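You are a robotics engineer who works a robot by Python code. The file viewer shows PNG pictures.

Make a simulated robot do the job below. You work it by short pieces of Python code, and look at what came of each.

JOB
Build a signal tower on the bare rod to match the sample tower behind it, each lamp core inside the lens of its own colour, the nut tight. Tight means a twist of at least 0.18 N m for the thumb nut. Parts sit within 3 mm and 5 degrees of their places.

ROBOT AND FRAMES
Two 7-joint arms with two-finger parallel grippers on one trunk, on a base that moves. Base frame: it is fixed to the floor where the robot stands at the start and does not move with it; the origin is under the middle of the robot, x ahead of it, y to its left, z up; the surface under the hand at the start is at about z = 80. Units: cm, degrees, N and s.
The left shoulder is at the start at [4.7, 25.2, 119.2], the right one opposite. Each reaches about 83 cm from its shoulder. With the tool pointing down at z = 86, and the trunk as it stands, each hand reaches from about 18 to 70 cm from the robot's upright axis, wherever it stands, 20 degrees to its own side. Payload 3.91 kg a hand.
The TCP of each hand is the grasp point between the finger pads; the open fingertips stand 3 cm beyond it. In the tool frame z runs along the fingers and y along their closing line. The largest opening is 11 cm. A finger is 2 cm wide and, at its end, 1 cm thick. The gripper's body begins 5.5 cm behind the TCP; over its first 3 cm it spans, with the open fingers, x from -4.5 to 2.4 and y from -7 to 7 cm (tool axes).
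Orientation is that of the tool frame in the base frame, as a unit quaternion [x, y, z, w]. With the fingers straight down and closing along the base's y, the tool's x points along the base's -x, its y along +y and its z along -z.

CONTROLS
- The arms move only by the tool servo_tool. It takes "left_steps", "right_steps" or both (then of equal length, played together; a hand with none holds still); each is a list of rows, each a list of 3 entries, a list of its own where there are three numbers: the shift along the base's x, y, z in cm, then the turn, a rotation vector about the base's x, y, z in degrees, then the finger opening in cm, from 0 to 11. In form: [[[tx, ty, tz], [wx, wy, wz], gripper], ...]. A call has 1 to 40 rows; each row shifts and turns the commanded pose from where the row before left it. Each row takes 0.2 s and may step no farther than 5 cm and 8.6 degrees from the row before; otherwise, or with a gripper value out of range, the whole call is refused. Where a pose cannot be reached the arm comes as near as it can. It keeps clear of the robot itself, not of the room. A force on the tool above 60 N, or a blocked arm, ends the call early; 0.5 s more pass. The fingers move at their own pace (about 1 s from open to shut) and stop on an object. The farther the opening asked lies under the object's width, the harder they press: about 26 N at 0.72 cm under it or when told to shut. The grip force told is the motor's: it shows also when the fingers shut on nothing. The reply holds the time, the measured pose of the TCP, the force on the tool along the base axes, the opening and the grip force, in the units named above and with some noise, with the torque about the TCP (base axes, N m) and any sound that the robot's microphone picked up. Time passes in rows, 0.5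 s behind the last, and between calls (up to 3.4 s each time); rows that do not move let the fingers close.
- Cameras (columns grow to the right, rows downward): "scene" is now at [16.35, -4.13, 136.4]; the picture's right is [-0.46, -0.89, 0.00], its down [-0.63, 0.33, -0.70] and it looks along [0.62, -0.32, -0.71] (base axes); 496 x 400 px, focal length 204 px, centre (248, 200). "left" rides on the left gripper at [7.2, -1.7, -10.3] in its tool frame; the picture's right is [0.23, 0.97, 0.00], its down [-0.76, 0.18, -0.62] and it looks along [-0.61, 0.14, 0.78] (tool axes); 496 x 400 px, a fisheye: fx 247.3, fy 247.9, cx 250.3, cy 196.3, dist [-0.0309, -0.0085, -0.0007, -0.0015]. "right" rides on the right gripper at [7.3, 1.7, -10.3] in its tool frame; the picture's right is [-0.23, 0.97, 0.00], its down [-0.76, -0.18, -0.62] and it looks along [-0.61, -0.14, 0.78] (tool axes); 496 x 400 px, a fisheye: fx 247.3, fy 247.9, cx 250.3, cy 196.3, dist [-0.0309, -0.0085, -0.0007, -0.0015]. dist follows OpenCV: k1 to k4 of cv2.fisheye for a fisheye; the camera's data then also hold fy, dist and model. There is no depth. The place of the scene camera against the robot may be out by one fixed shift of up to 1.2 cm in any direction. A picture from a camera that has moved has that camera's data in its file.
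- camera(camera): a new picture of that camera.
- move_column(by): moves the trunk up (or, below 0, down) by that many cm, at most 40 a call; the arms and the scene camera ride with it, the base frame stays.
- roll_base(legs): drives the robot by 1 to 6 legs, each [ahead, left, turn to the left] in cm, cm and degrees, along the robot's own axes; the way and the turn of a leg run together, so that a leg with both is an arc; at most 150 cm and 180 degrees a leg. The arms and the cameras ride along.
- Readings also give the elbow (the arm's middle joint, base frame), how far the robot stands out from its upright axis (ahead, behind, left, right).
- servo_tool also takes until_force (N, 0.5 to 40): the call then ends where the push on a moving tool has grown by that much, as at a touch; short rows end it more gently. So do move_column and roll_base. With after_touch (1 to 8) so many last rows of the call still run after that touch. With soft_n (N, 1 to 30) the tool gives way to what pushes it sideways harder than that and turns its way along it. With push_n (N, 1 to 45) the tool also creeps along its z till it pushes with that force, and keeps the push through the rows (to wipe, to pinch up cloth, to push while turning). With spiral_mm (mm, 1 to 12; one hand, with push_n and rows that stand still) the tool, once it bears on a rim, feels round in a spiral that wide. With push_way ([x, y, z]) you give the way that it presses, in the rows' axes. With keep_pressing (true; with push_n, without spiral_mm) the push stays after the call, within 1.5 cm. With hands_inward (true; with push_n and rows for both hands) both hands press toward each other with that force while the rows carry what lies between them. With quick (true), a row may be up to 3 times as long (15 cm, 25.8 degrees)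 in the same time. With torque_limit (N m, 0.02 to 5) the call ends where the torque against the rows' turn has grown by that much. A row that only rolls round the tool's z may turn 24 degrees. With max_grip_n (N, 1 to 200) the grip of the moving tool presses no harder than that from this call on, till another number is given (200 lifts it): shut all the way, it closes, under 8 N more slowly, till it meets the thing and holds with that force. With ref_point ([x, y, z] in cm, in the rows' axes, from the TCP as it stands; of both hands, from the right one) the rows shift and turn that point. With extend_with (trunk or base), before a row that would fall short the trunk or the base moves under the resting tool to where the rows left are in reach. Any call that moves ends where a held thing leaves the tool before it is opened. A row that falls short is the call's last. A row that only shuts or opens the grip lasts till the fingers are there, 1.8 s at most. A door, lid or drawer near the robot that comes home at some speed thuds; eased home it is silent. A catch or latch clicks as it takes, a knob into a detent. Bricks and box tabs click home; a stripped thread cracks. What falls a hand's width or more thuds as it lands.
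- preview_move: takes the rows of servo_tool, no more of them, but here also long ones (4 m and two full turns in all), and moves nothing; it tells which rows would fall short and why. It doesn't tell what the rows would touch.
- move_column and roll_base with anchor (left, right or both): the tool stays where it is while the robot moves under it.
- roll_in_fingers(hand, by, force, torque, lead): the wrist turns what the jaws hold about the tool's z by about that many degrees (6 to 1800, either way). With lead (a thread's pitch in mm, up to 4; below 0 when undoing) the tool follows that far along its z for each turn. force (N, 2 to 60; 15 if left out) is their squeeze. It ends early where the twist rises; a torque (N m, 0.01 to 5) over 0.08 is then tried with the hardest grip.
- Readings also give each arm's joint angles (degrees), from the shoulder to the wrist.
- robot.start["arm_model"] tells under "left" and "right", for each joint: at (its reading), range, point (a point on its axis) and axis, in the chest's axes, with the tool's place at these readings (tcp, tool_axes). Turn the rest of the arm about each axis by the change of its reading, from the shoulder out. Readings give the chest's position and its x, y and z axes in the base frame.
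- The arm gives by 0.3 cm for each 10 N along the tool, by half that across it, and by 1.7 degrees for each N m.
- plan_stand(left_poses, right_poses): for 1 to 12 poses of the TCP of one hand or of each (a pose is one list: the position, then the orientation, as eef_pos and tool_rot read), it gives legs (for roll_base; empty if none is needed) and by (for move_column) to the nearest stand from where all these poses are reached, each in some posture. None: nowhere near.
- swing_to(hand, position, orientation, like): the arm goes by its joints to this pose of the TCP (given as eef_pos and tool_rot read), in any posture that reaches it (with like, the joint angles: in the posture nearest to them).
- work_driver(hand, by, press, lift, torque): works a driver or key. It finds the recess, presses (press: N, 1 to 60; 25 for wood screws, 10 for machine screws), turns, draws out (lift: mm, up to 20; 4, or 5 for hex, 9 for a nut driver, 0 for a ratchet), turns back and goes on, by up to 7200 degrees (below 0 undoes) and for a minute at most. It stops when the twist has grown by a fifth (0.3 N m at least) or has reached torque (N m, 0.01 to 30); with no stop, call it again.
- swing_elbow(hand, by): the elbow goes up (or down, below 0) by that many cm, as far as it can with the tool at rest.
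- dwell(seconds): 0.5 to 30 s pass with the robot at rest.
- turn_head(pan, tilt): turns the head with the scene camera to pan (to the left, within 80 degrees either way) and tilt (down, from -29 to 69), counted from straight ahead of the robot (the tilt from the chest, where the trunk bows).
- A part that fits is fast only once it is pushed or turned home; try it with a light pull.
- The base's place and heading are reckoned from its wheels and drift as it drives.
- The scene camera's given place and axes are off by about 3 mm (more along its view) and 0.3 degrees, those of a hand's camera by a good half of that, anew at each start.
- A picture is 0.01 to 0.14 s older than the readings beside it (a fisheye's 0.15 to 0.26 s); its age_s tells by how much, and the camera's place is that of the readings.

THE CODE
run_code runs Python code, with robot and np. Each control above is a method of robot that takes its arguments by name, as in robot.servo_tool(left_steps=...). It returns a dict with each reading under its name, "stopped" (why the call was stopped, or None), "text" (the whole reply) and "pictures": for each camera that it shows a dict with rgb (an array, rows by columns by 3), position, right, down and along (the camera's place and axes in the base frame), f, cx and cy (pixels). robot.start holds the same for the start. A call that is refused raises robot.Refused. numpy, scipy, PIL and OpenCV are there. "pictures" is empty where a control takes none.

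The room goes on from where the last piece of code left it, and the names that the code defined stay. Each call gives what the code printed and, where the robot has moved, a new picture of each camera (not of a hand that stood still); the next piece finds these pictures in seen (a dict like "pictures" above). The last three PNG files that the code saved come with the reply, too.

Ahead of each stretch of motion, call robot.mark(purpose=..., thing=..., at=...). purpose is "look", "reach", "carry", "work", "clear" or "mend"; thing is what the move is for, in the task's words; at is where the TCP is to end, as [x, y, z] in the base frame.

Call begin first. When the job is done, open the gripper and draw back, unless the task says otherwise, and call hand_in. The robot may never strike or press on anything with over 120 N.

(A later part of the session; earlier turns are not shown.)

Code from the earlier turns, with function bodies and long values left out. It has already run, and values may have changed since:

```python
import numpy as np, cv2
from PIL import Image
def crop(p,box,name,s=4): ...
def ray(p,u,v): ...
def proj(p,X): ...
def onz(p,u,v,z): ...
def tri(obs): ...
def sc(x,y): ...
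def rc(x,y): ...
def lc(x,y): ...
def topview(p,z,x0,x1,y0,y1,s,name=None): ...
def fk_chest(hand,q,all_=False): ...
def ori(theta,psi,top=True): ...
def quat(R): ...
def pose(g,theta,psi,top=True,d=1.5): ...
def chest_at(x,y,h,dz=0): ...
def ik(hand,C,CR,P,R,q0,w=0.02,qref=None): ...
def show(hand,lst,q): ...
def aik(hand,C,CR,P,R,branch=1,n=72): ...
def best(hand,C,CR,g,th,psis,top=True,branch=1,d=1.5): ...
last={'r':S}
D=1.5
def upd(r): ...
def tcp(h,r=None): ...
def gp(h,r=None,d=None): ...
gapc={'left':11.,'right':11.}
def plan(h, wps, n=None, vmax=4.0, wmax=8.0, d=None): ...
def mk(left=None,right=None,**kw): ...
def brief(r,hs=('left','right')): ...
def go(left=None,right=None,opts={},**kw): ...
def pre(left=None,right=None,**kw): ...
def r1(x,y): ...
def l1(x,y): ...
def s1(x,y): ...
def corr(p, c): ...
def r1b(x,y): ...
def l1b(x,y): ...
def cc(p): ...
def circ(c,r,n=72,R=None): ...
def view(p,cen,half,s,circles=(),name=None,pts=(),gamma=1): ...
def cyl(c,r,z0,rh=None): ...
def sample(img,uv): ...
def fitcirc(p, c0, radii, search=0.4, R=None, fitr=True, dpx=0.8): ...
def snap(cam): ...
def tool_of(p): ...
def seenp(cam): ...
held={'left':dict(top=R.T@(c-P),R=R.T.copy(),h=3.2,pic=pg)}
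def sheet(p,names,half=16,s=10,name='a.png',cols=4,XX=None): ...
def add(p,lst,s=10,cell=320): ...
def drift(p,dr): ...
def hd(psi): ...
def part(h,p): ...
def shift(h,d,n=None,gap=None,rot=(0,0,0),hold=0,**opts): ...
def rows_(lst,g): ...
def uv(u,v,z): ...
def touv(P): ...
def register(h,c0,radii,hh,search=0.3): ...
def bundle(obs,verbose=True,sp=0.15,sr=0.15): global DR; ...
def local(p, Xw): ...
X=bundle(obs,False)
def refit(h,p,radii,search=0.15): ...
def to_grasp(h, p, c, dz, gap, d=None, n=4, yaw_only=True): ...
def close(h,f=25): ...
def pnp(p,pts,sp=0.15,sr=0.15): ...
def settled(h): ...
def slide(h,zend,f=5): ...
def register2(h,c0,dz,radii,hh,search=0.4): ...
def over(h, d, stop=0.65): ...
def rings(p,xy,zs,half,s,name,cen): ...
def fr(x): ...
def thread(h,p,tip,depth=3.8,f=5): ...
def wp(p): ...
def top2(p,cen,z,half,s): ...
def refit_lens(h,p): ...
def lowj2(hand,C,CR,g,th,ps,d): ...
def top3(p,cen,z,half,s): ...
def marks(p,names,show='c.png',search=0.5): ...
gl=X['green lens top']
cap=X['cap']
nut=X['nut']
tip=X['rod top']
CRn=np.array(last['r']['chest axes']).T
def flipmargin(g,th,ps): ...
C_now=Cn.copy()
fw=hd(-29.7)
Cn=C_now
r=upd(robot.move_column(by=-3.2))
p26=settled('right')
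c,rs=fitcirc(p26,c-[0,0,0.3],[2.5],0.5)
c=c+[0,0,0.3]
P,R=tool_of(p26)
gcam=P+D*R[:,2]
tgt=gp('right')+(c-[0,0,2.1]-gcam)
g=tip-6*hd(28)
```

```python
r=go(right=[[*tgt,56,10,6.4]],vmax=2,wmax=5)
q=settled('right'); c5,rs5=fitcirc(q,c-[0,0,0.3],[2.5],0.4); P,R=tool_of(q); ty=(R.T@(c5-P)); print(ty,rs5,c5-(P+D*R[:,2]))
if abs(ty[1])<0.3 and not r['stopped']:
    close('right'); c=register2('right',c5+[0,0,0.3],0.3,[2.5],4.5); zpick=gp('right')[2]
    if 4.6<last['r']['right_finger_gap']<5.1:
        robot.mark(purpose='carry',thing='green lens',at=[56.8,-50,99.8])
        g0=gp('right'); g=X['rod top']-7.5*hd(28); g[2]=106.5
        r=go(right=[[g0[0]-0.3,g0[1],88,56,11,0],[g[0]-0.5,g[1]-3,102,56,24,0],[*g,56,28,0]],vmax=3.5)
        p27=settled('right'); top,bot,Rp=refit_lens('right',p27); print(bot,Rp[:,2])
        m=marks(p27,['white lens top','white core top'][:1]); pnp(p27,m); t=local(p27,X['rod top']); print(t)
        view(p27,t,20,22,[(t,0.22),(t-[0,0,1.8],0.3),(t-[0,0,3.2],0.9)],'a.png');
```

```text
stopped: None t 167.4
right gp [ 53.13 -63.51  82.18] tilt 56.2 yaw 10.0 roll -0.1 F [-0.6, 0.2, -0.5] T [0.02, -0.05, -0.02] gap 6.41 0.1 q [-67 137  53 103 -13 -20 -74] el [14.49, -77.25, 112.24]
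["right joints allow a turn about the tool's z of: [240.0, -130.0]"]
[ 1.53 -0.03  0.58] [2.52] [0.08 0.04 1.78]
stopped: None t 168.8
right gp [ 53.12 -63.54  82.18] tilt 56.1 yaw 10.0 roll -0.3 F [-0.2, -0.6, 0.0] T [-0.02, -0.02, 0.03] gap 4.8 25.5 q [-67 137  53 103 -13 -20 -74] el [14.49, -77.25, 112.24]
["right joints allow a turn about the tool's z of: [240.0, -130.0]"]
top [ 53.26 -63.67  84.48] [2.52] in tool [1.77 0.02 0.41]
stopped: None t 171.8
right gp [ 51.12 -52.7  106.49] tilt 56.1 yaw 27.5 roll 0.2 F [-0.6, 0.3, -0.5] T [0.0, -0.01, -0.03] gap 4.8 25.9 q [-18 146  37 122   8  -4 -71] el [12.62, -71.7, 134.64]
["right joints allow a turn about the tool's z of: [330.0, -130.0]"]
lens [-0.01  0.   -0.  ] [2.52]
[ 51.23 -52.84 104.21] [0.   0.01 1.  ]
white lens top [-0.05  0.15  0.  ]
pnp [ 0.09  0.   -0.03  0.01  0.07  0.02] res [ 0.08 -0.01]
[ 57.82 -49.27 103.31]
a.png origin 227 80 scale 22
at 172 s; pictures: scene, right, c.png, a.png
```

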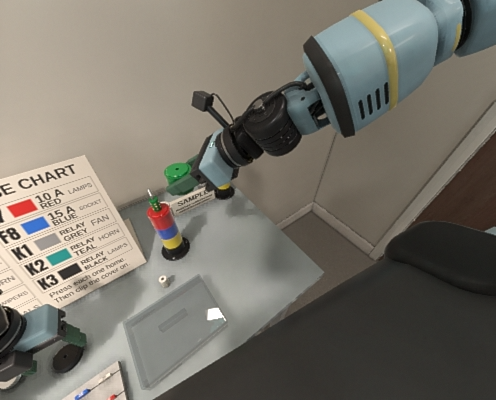

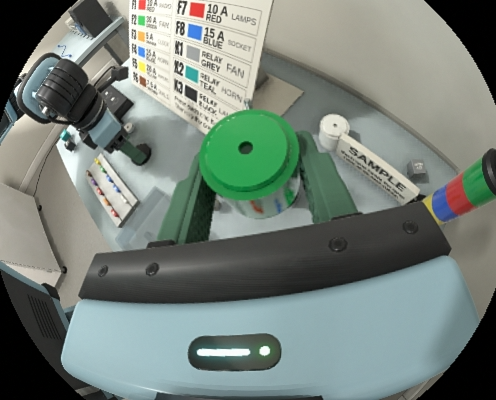

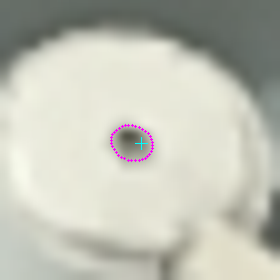

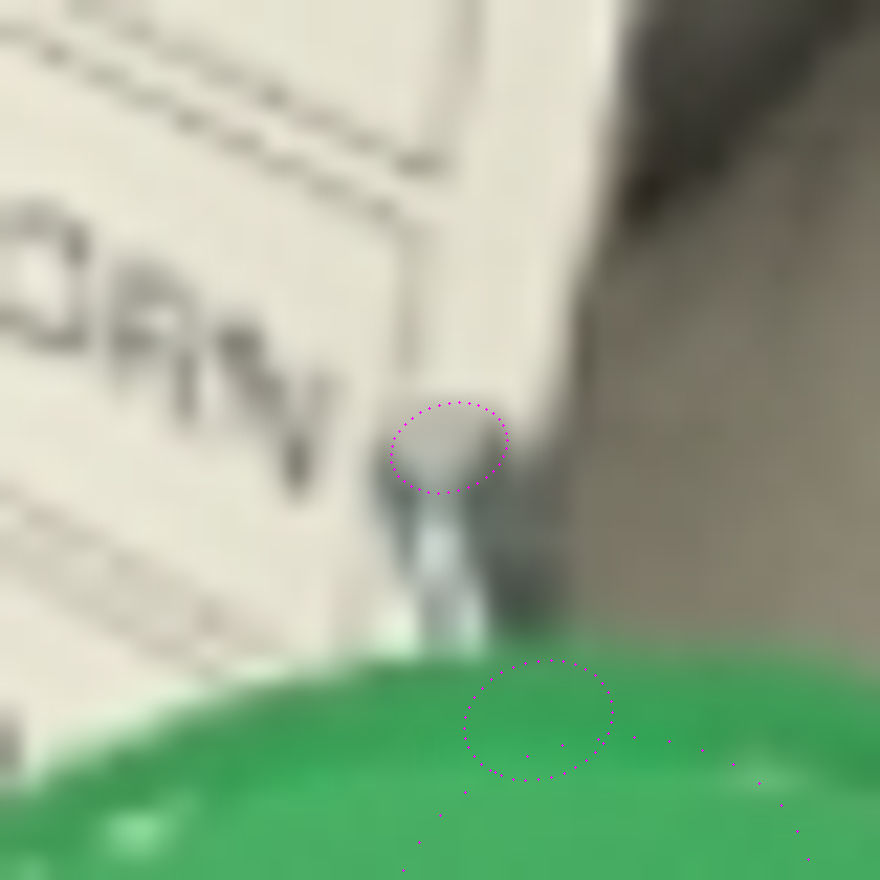

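```python
tipG=onz(cc(p27),227+439/22,80+438/22,103.34); d=tipG-top; print(tipG,d)
over('right',d,0.65)
q=settled('right'); top,bot,Rp=part('right',q); print(top-tipG,Rp[:,2])
m=marks(q,['white lens top']); pnp(q,m); t=local(q,X['rod top']); print('by landmarks',top-t)
view(q,top,16,25,[(top,0.35),(top-0.65*Rp[:,2],0.21)],'a.png',gamma=0.6);
```

```text
[ 57.84 -49.23 103.34] [ 6.61  3.58 -5.37]
stopped: None t 174.8
right gp [ 57.89 -49.2  101.87] tilt 56.2 yaw 27.6 roll 0.2 F [-0.3, -0.5, -0.3] T [0.01, 0.01, 0.02] gap 4.8 25.8 q [ -48  146   66  110   61  -21 -136] el [19.13, -74.34, 122.41]
["right joints allow a turn about the tool's z of: [320.0, -40.0]"]
[0.14 0.05 0.6 ] [-0.    0.01  1.  ]
white lens top [-0.05  0.27  0.  ]
pnp [ 0.17  0.02 -0.07 -0.01  0.1   0.02] res [0.13 0.01]
by landmarks [0.16 0.01 0.64]
a.png origin 229 132 scale 25
at 175 s; pictures: scene, right, c.png, a.png
```

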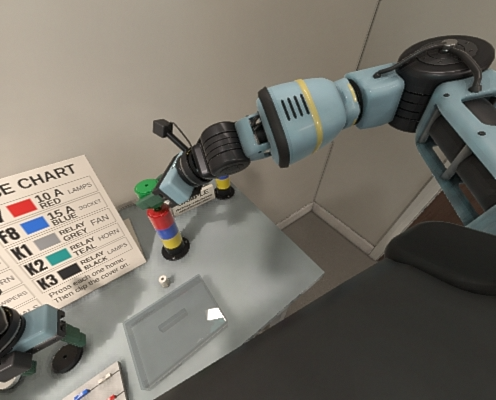

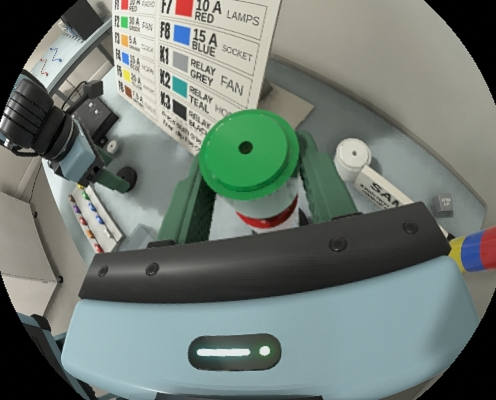

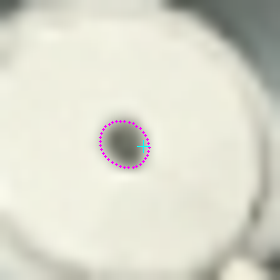

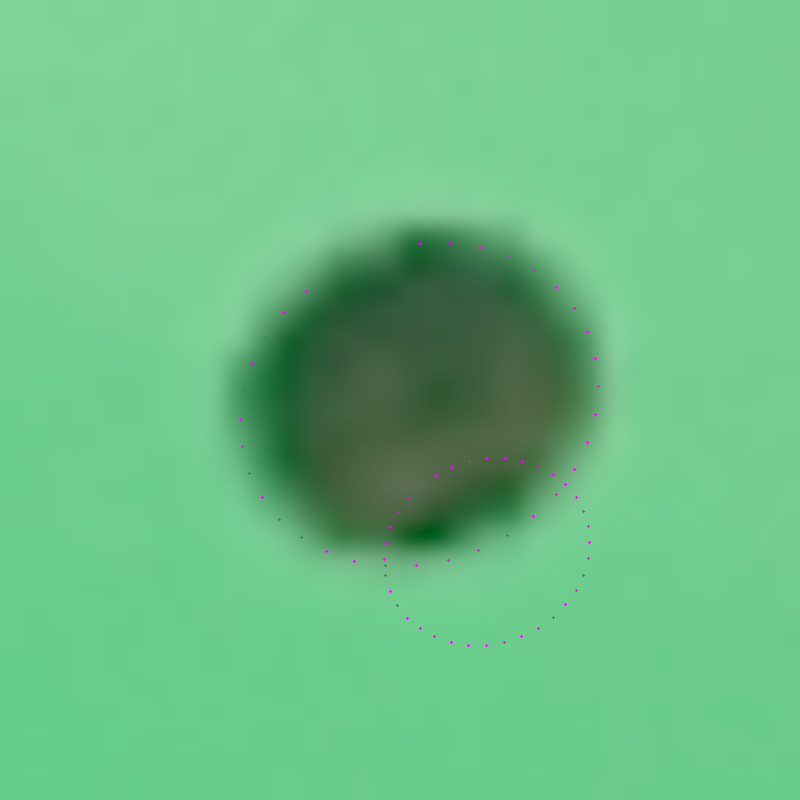

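```python
r=upd(robot.servo_tool(right_steps=rows_([[-0.14,-0.04,0],[0,0,-0.08]]+[[0,0,-0.12]]*6+[[0,0,-0.3]]*3,0),until_force=4.5)); brief(r,['right'])
q=settled('right'); top,bot,Rp=part('right',q); print(top-tipG)
view(q,top,20,20,[(top,0.35)],'a.png',gamma=0.6);
```

```text
stopped: None t 177.9
right gp [ 57.83 -49.2  100.07] tilt 56.1 yaw 27.5 roll 0.2 F [0.6, 0.7, -0.4] T [0.0, -0.01, 0.01] gap 4.8 25.9 q [ -51  145   67  111   58  -22 -135] el [19.44, -75.13, 120.67]
["right joints allow a turn about the tool's z of: [320.0, -40.0]"]
[-0.01 -0.13 -0.97]
a.png origin 225 128 scale 20
at 178 s; pictures: scene, right, a.png
```

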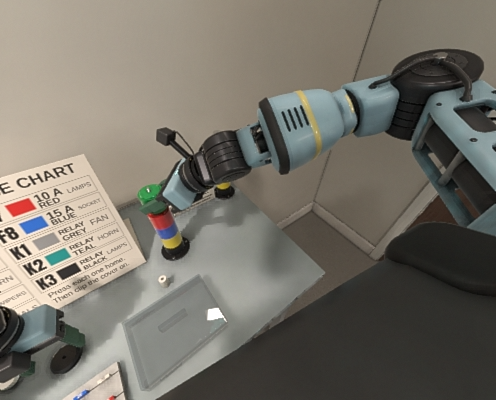

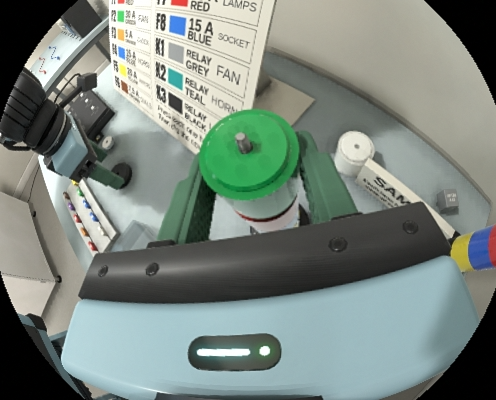

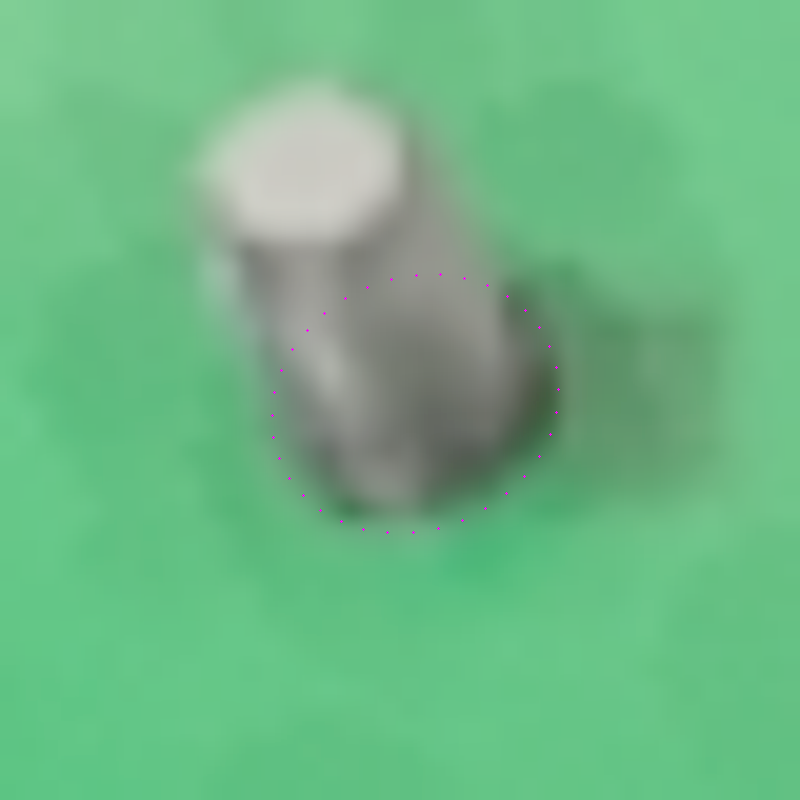

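```python
r=slide('right',zpick+16.6,6)
if r['stopped'] and abs(gp('right')[2]-zpick-16.6)<0.28:
    g0=gp('right'); zt=tcp('right')[1][:,2]; g=X['rod top']-16*hd(20); g[2]=100
    RW=[[*(g0-5.5*zt),57,27,6.6],[*g,70,20,7]]
    st,_=mk(right=RW,vmax=3); tx=robot.preview_move(**st)['text']; print(tx)
    if tx.startswith('every'):
        robot.mark(purpose='clear',thing='green lens',at=[float(a) for a in g-1.5*ori(70,20)[:,2]])
        r=upd(robot.servo_tool(right_steps=[[[0,0,0],[0,0,0],6.4]])); gapc['right']=6.4
        r=go(right=RW,vmax=3)
```

```text
stopped: stopped in row 8 (right hand): the force on the tool changed by as much as was asked; the commanded pose now lies on the row's line, as far along as the tool got t 180.7
right gp [ 57.73 -49.3   98.81] tilt 56.2 yaw 27.4 roll 0.2 F [-0.3, -0.2, 0.8] T [-0.02, 0.02, -0.02] gap 4.8 25.9 q [ -53  146   68  110   54  -21 -134] el [19.18, -74.99, 119.31]
["right joints allow a turn about the tool's z of: [320.0, -40.0]", "stopped in row 8 (right hand): the force on the tool changed by as much as was asked; the commanded pose now lies on the row's line, as far along as the tool got"]
height against expected: 0.02
every row is in reach
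stopped: None t 183.3
right gp [ 42.81 -54.82 100.03] tilt 69.9 yaw 20.1 roll 0.2 F [0.2, 0.3, -0.5] T [0.01, -0.01, -0.02] gap 6.9 0.0 q [ -63  112   71  140   10  -24 -107] el [0.95, -79.77, 113.84]
["right joints allow a turn about the tool's z of: [280.0, -140.0]"]
at 183 s; pictures: scene, right
```

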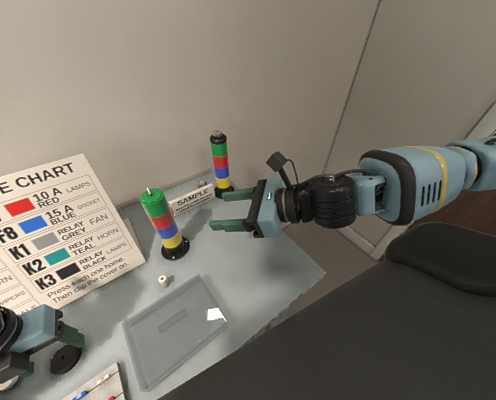

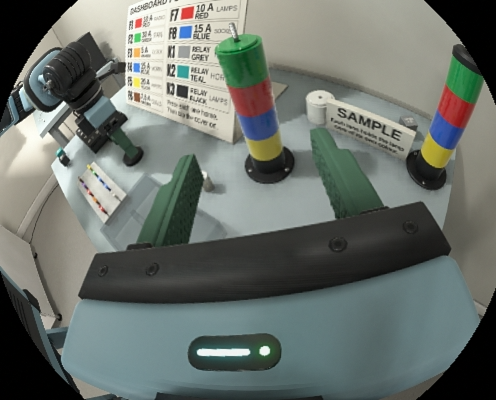

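```python
p28=settled('left'); pr=snap('right')
c,rs=fitcirc(p28,cap,[0.33],0.5); print('cap hole',c,rs,c-cap)
for z in (80.5,80.8): print(z,fitcirc(p28,[c[0],c[1],z],[2.55],0.3))
cn,rn=fitcirc(p28,nut,[1.3],0.5); print('nut',cn,rn,cn-nut)
view(p28,c,45,10,[(c,0.33),([c[0],c[1],80.0],2.55),([c[0],c[1],80.8],2.55),(c,2.1)],'a.png',gamma=0.45);
view(p28,cn,28,16,[(cn,0.25),(cn,rn[0]),([cn[0],cn[1],80.0],rn[0])],'b.png',gamma=0.6);
crop(pr,(200,10,310,190),'c.png',6)
```

```text
cap hole [ 57.29 -19.64  81.25] [0.36] [0.13 0.25 0.  ]
80.5 (array([ 57.14, -19.55,  80.5 ]), array([2.56]))
80.8 (array([ 57.28, -19.58,  80.8 ]), array([2.51]))
nut [ 62.56 -12.2   81.36] [1.32] [0.16 0.32 0.  ]
a.png origin 202 97 scale 10
b.png origin 98 74 scale 16
at 184 s; pictures: scene, a.png, b.png, c.png
```

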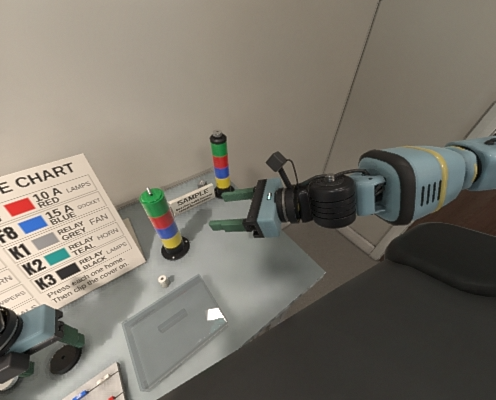

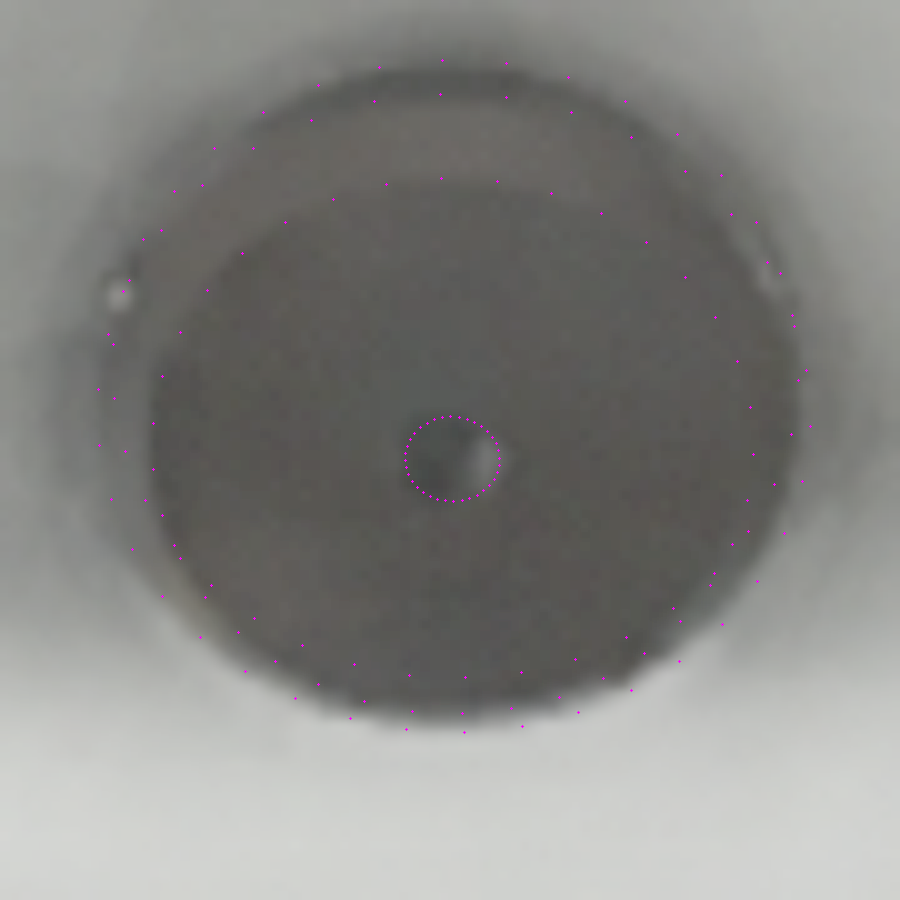

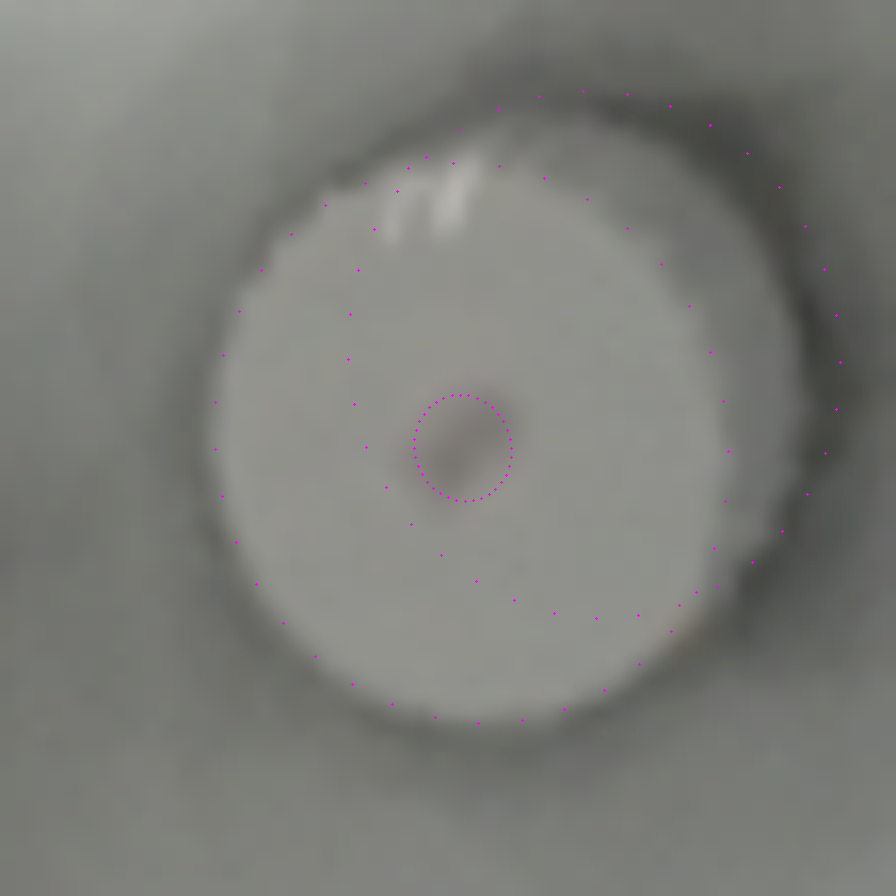

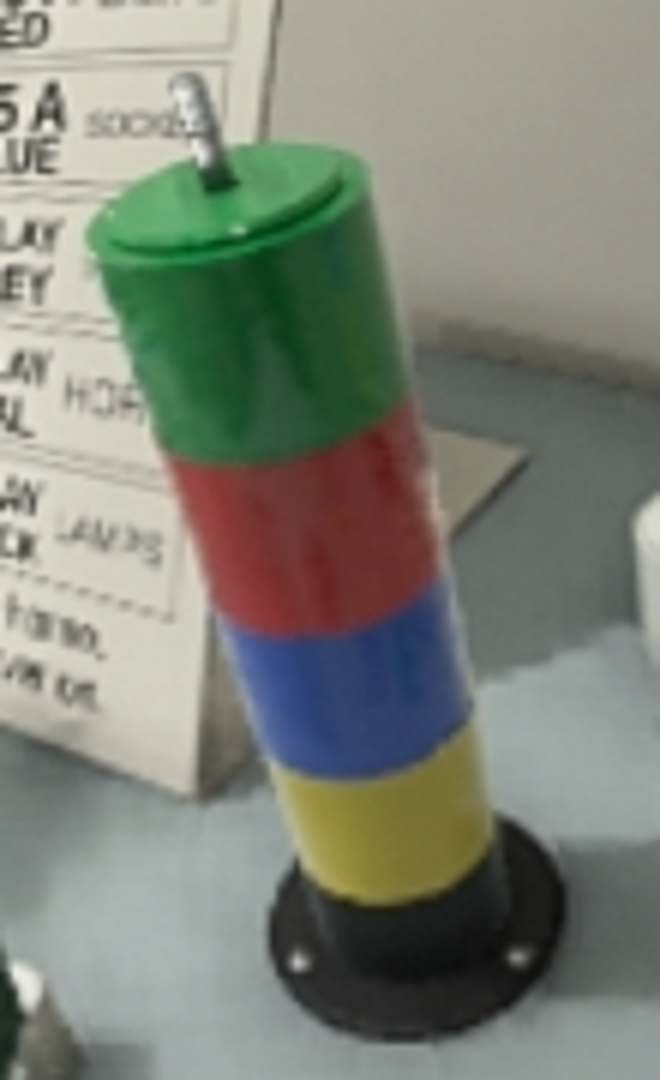

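```python
robot.mark(purpose='reach',thing='cap',at=[57.2,-19.7,83.2])
c=np.array([57.27,-19.6,81.25]); P,R=tool_of(p28); d=np.r_[c[:2],81.72]-(P+D*R[:,2]); print(d)
r=upd(robot.servo_tool(left_steps=rows_([[d[0],d[1],-0.5]]+[[0,0,(d[2]+0.5)*k] for k in (0.3,0.3,0.2,0.12,0.08)],6.3),until_force=4)); gapc['left']=6.3; brief(r,['left'])
close('left'); zpick=gp('left')[2]
p29=settled('left'); P,R=tool_of(p29); print(P)
c,rs=fitcirc(p29,c,[0.35],0.4); print('cap hole',c,rs,R.T@(c-P))
c2,rs2=fitcirc(p29,c,[2.1],0.3); print('cap top',c2,rs2,R.T@(c2-P))
view(p29,c,60,8,[(c,0.35),([c[0],c[1],80.0],2.5),([c[0],c[1],80.7],2.5),(c,2.1)],'a.png',gamma=0.45);
```

```text
[ 0.05  0.23 -3.17]
stopped: None t 185.6
left gp [ 57.13 -19.72  81.6 ] tilt 0.2 yaw -24.7 roll -0.2 F [-0.6, -0.6, -0.8] T [-0.03, 0.01, -0.02] gap 6.3 0.1 q [  81   56  -73  122 -112   90   69] el [56.46, 11.3, 103.71]
["left joints allow a turn about the tool's z of: [240.0, -120.0]"]
stopped: None t 186.5
left gp [ 57.13 -19.72  81.6 ] tilt 0.3 yaw -24.8 roll -0.2 F [-0.4, 0.7, -0.5] T [-0.01, 0.01, -0.02] gap 4.89 26.4 q [  81   56  -73  122 -112   90   69] el [56.46, 11.3, 103.71]
["left joints allow a turn about the tool's z of: [240.0, -120.0]"]
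[ 57.23 -19.6   83.09]
cap hole [ 57.3  -19.67  81.25] [0.32] [0.1  0.03 1.84]
cap top [ 57.28 -19.58  81.25] [2.1] [ 0.04 -0.03  1.84]
a.png origin 190 107 scale 8
at 187 s; pictures: scene, left, a.png
```

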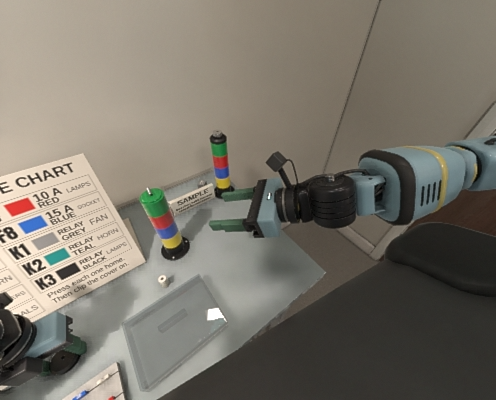

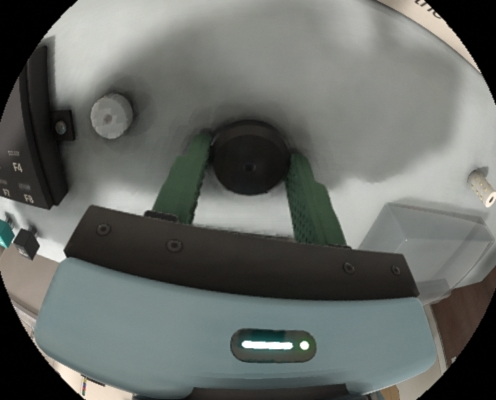

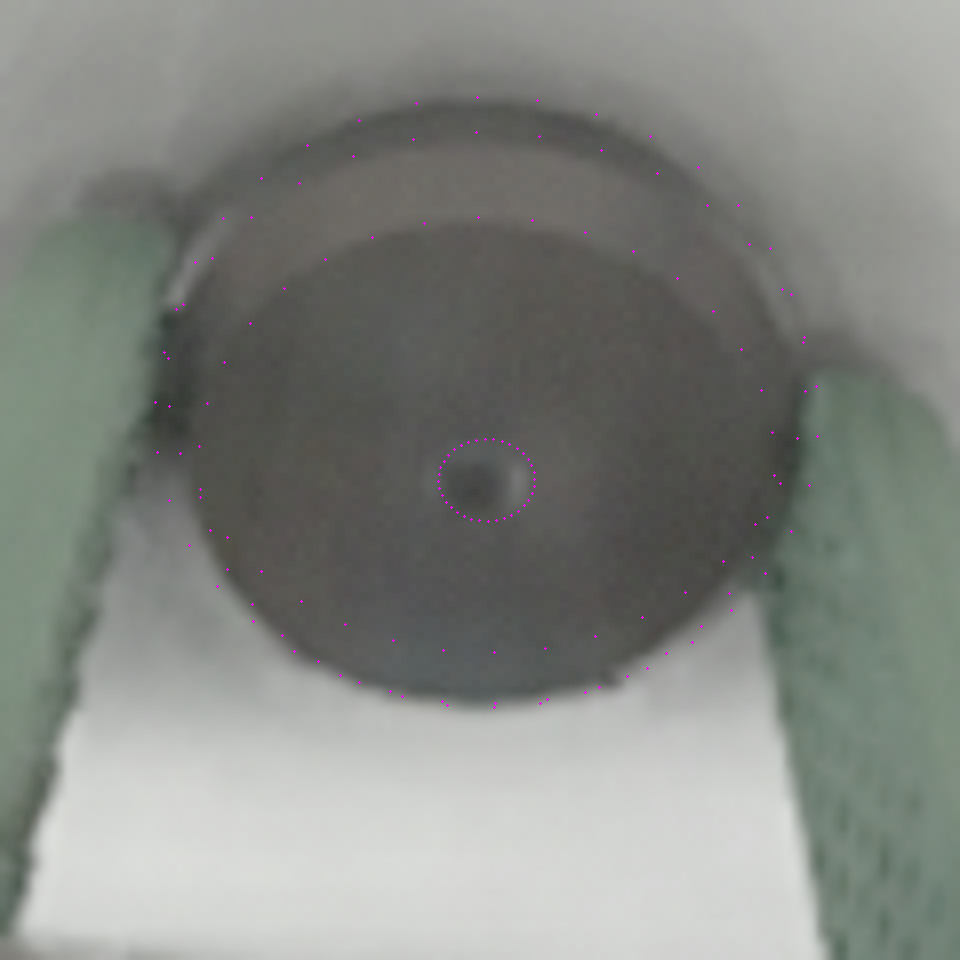

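```python
held['left']=dict(top=R.T@(c2-P),R=R.T.copy(),h=1.22,pic=p29)
robot.mark(purpose='carry',thing='cap',at=[57.9,-49.3,103.9])
g0=gp('left'); tip=X['rod top']; g=tip-3.6*hd(-60); g[2]=105.7
LW=[[g0[0],g0[1]-0.5,87,0,-26,0],[56.4,-35,103,0,-48,0],[*g,0,-60,0]]
pre(left=LW+[[tip[0],tip[1],105.7,0,-60,0],[tip[0],tip[1],102,0,-60,0]])
r=go(left=LW)
p30=settled('left'); pr=snap('right'); top,bot,Rp=part('left',p30); print(top,bot,Rp[:,2]); print(fitcirc(p30,top,[2.1],0.15),fitcirc(p30,top,[0.33],0.15))
m=marks(p30,['white lens top'],None); pnp(p30,m); t=local(p30,X['rod top']); print(t)
view(p30,(t+top)/2,70,7,[(t,0.22),(top,2.1),(top,0.33),(bot,2.5),([t[0],t[1],100.8],2.5),([t[0],t[1],101.1],0.35)],'a.png',gamma=0.6);
view(p30,t,16,25,[(t,0.22),([t[0],t[1],101.1],0.35)],'b.png',gamma=0.7);
crop(pr,(170,0,290,90),'c.png',8)
```

```text
14 rows
every row is in reach
stopped: None t 189.9
left gp [ 56.2  -46.2  105.72] tilt 0.0 yaw -59.8 roll 0.0 F [0.0, -0.1, -0.2] T [0.02, 0.01, -0.03] gap 4.89 26.0 q [124  11 -82  80 -84 101  40] el [58.26, -16.07, 120.09]
["left joints allow a turn about the tool's z of: [210.0, -130.0]"]
[ 56.16 -46.22 105.3 ] [ 56.16 -46.23 104.08] [0. 0. 1.]
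(array([ 56.14, -46.23, 105.3 ]), array([2.11])) (array([ 56.33, -46.41, 105.3 ]), array([0.17]))
white lens top [-0.5   1.62  0.  ]
pnp [ 0.68 -0.54 -1.1   0.38  0.09  0.17] res [ 0.17 -0.39]
[ 57.55 -48.02 102.83]
a.png origin 181 70 scale 7
b.png origin 237 100 scale 25
at 190 s; pictures: scene, left, a.png, b.png, c.png
```

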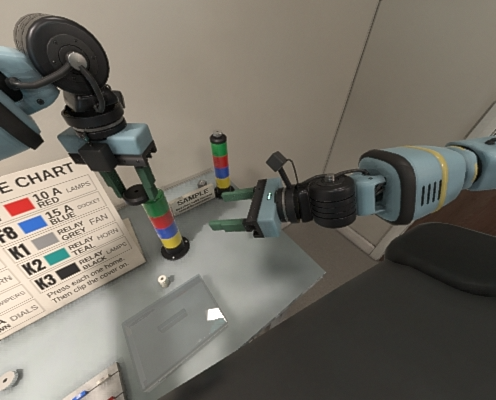

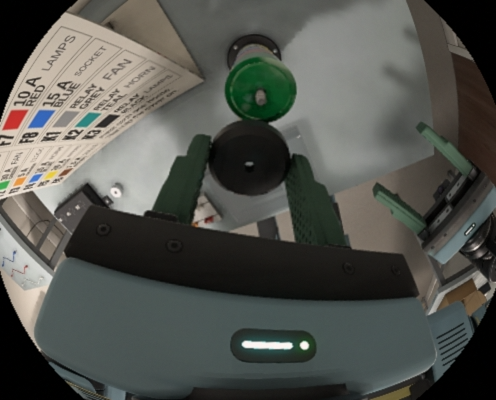

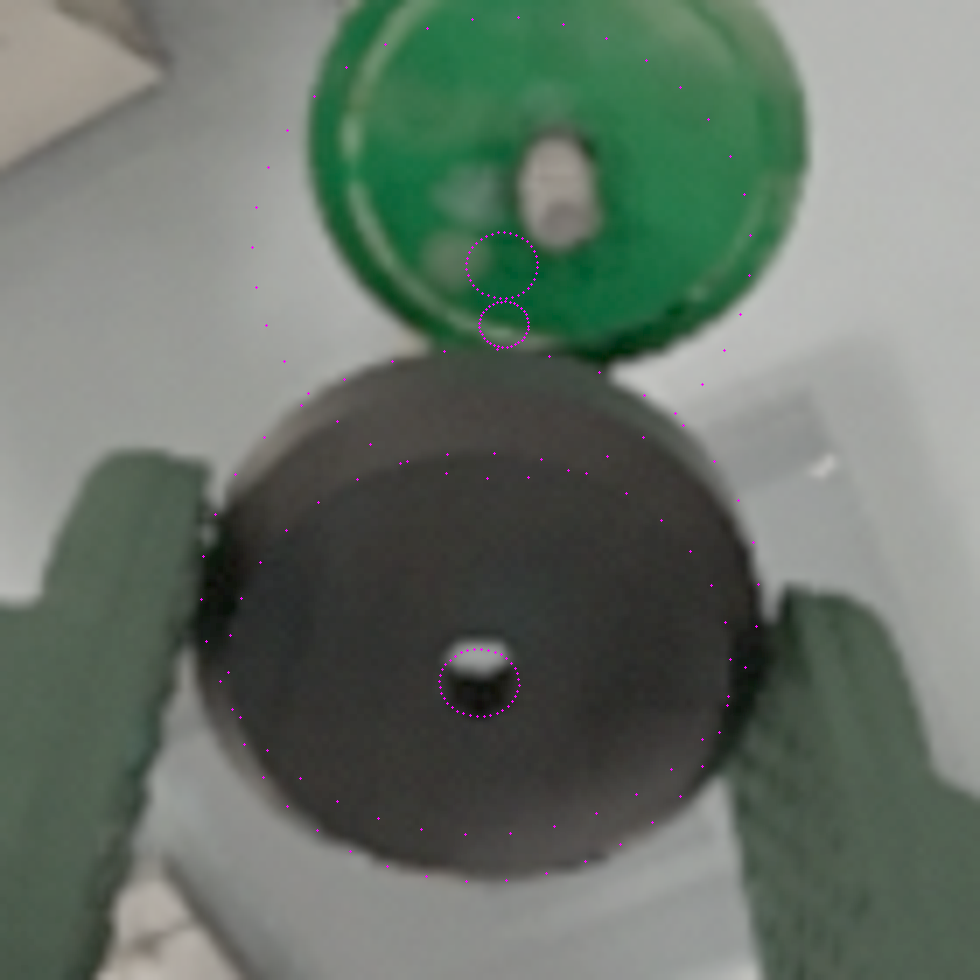

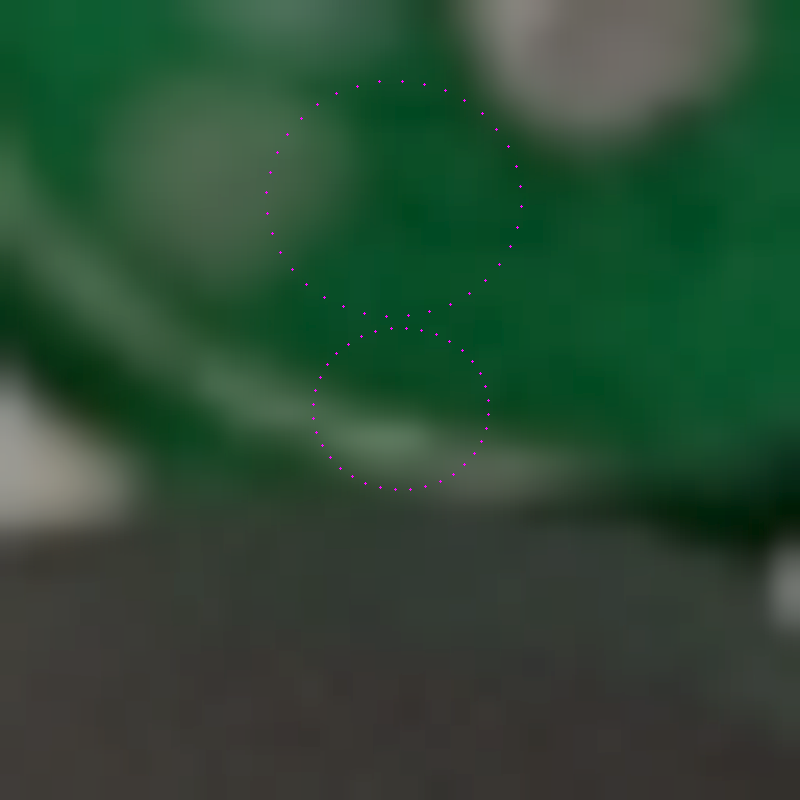

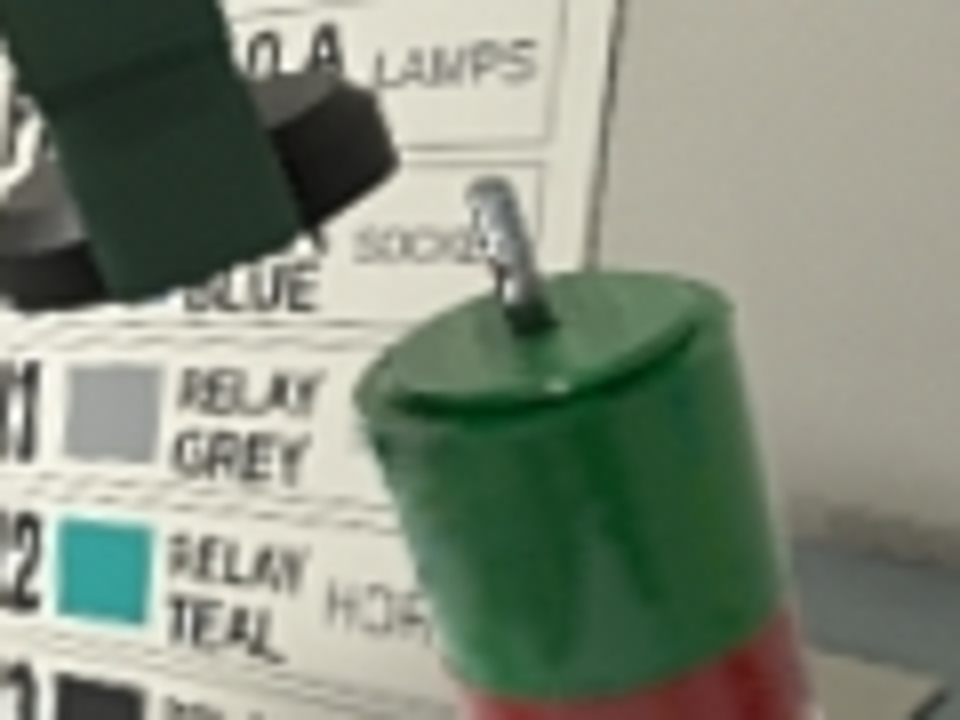

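```python
tipC=onz(cc(p30),181+562/7,70+221/7,103.25); cl,rl_=fitcirc(p30,[tipC[0],tipC[1],100.8],[2.5],0.3); print(tipC,cl,rl_)
view(p30,tipC,16,25,[(tipC,0.22),([tipC[0],tipC[1],101.1],0.35)],'b.png',gamma=0.9);
d=tipC-bot; print(d)
r=upd(robot.servo_tool(left_steps=rows_([np.r_[d[:2]*k,0] for k in (0.15,0.35,0.35,0.15)],0))); brief(r,['left'])
r=upd(robot.servo_tool(left_steps=rows_([[0,0,-0.3]]+[[0,0,-0.18]]*19,0),until_force=5)); brief(r,['left']); print('rise over pick',gp('left')[2]-zpick)
q=settled('left'); pr=snap('right'); crop(pr,(170,0,290,90),'c.png',8)
top,bot,Rp=part('left',q); view(q,top,60,8,[(top,2.1),(top,0.33)],'a.png',gamma=0.6);
```

```text
[ 57.97 -49.16 103.25] [ 57.94 -49.25 100.8 ] [2.46]
b.png origin 245 85 scale 25
[ 1.81 -2.93 -0.83]
stopped: None t 191.5
left gp [ 57.87 -49.18 105.69] tilt 0.2 yaw -59.8 roll 0.2 F [-0.3, 0.3, -0.5] T [-0.02, 0.0, -0.01] gap 4.89 26.0 q [124   6 -82  68 -85 101  33] el [56.84, -19.02, 119.85]
["left joints allow a turn about the tool's z of: [200.0, -140.0]"]
stopped: stopped in row 20 (left hand): the force on the tool changed by as much as was asked; the commanded pose now lies on the row's line, as far along as the tool got t 196.2
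left gp [ 57.95 -49.14 102.59] tilt 0.0 yaw -59.8 roll 0.0 F [-0.9, -0.3, 0.3] T [0.0, -0.01, -0.03] gap 4.89 26.1 q [122   6 -84  70 -87  98  34] el [57.28, -18.63, 118.3]
["left joints allow a turn about the tool's z of: [200.0, -140.0]", "stopped in row 20 (left hand): the force on the tool changed by as much as was asked; the commanded pose now lies on the row's line, as far along as the tool got"]
rise over pick 20.989985011376376
a.png origin 189 107 scale 8
at 197 s; pictures: scene, left, b.png, c.png, a.png
```

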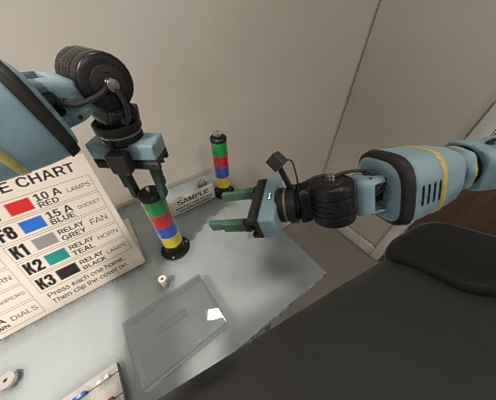

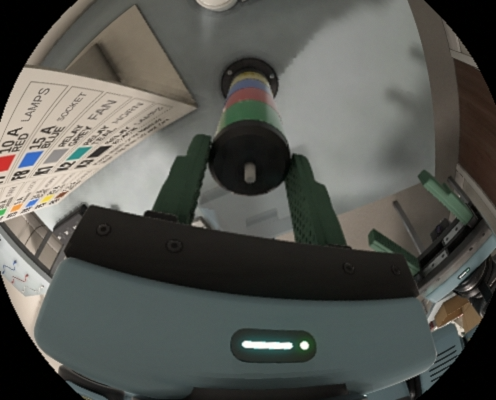

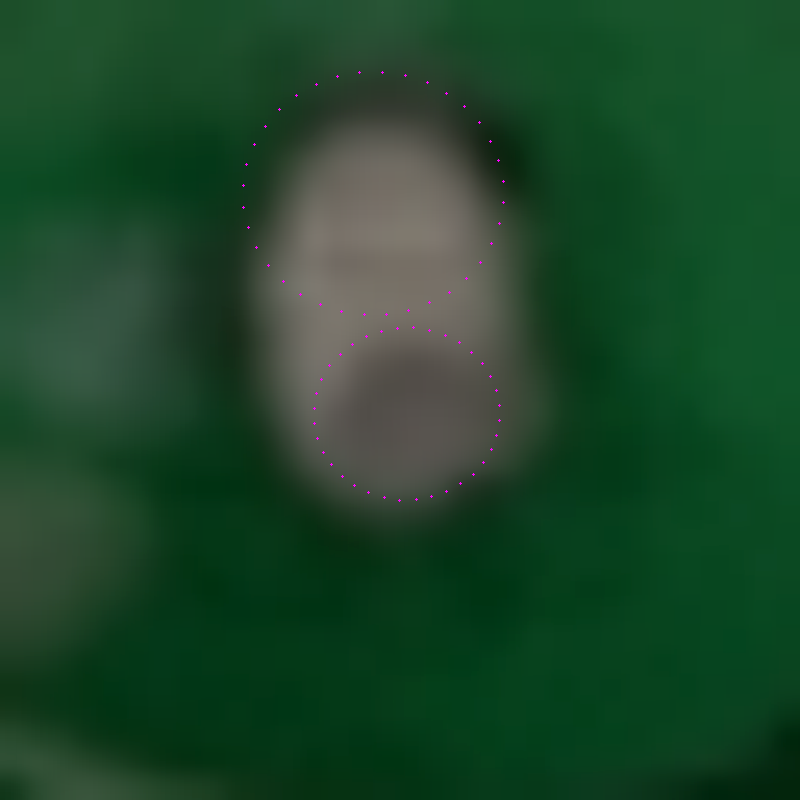

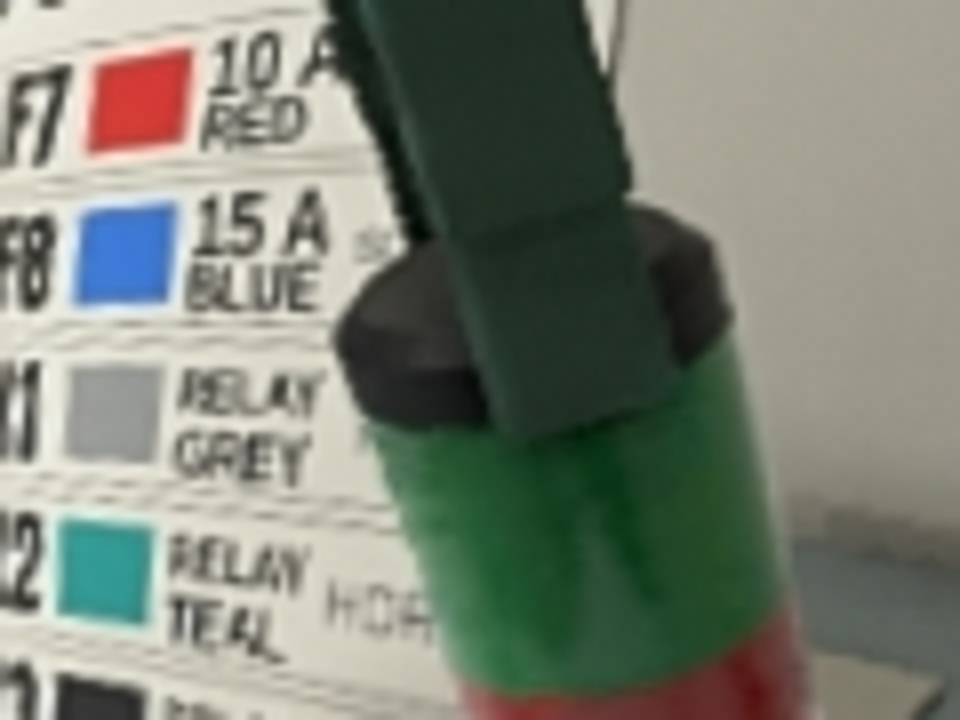

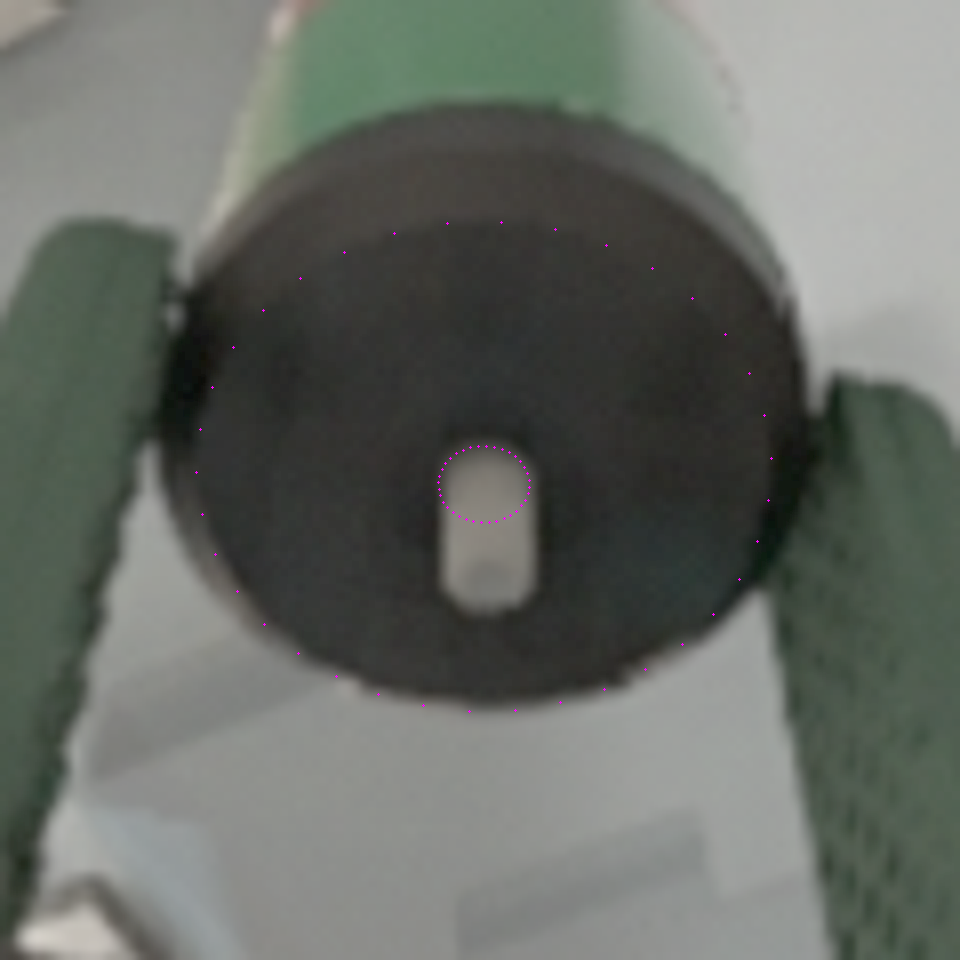

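```python
o,dv=ray(cc(q),189+489/8,107+582/8); s=((top[:2]-o[:2])@dv[:2])/(dv[:2]@dv[:2]); print('tip over cap top',(o+s*dv)[2]-top[2],'cap top',top)
P,R=tool_of(q); gg=4.89/2
im=view(q,top,60,8,[],None,pts=[P+R@[x,y*gg,z] for x in (1,-1) for y in (1,-1) for z in (3,1.5,0)],gamma=0.6); Image.fromarray(im).save('a.png')
g0=gp('left'); nutc=np.array([62.5,-12.3,81.36])
LW=[[g0[0],g0[1]+0.3,106.5,0,-60,6.2],[57.5,-37,105,0,-48,5.5],[nutc[0]-0.5,nutc[1]-2,90,0,-27,4.4],[nutc[0],nutc[1],85,0,-25,4.2]]
pre(left=LW)
robot.mark(purpose='clear',thing='cap',at=[float(g0[0]),float(g0[1]),108])
r=upd(robot.servo_tool(left_steps=[[[0,0,0],[0,0,0],6.2]])); gapc['left']=6.2
robot.mark(purpose='reach',thing='thumb nut',at=[62.5,-12.3,83.3])
r=go(left=LW)
p31=settled('left'); cn,rn=fitcirc(p31,nutc,[1.3],0.5); print('nut',cn,rn,fitcirc(p31,cn,[0.27],0.2))
view(p31,cn,32,14,[(cn,0.27),(cn,rn[0]),([cn[0],cn[1],80.0],rn[0]),([cn[0],cn[1],80.3],rn[0])],'b.png',gamma=0.6);
pr=snap('right'); crop(pr,(170,0,290,90),'c.png',8)
```

```text
tip over cap top 1.2388704622504605 cap top [ 57.94 -49.07 102.01]
17 rows
every row is in reach
stopped: None t 201.3
left gp [ 62.48 -12.4   84.9 ] tilt 0.4 yaw -25.2 roll 0.3 F [-0.2, -0.1, 0.5] T [-0.01, 0.01, 0.01] gap 4.19 0.0 q [ 101   71  -90  121 -102   80   56] el [54.88, 17.08, 111.36]
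["left joints allow a turn about the tool's z of: [220.0, -110.0]"]
nut [ 62.46 -12.31  81.36] [1.32] (array([ 62.44, -12.42,  81.36]), array([0.28]))
b.png origin 217 111 scale 14
at 202 s; pictures: scene, left, a.png, b.png, c.png
```

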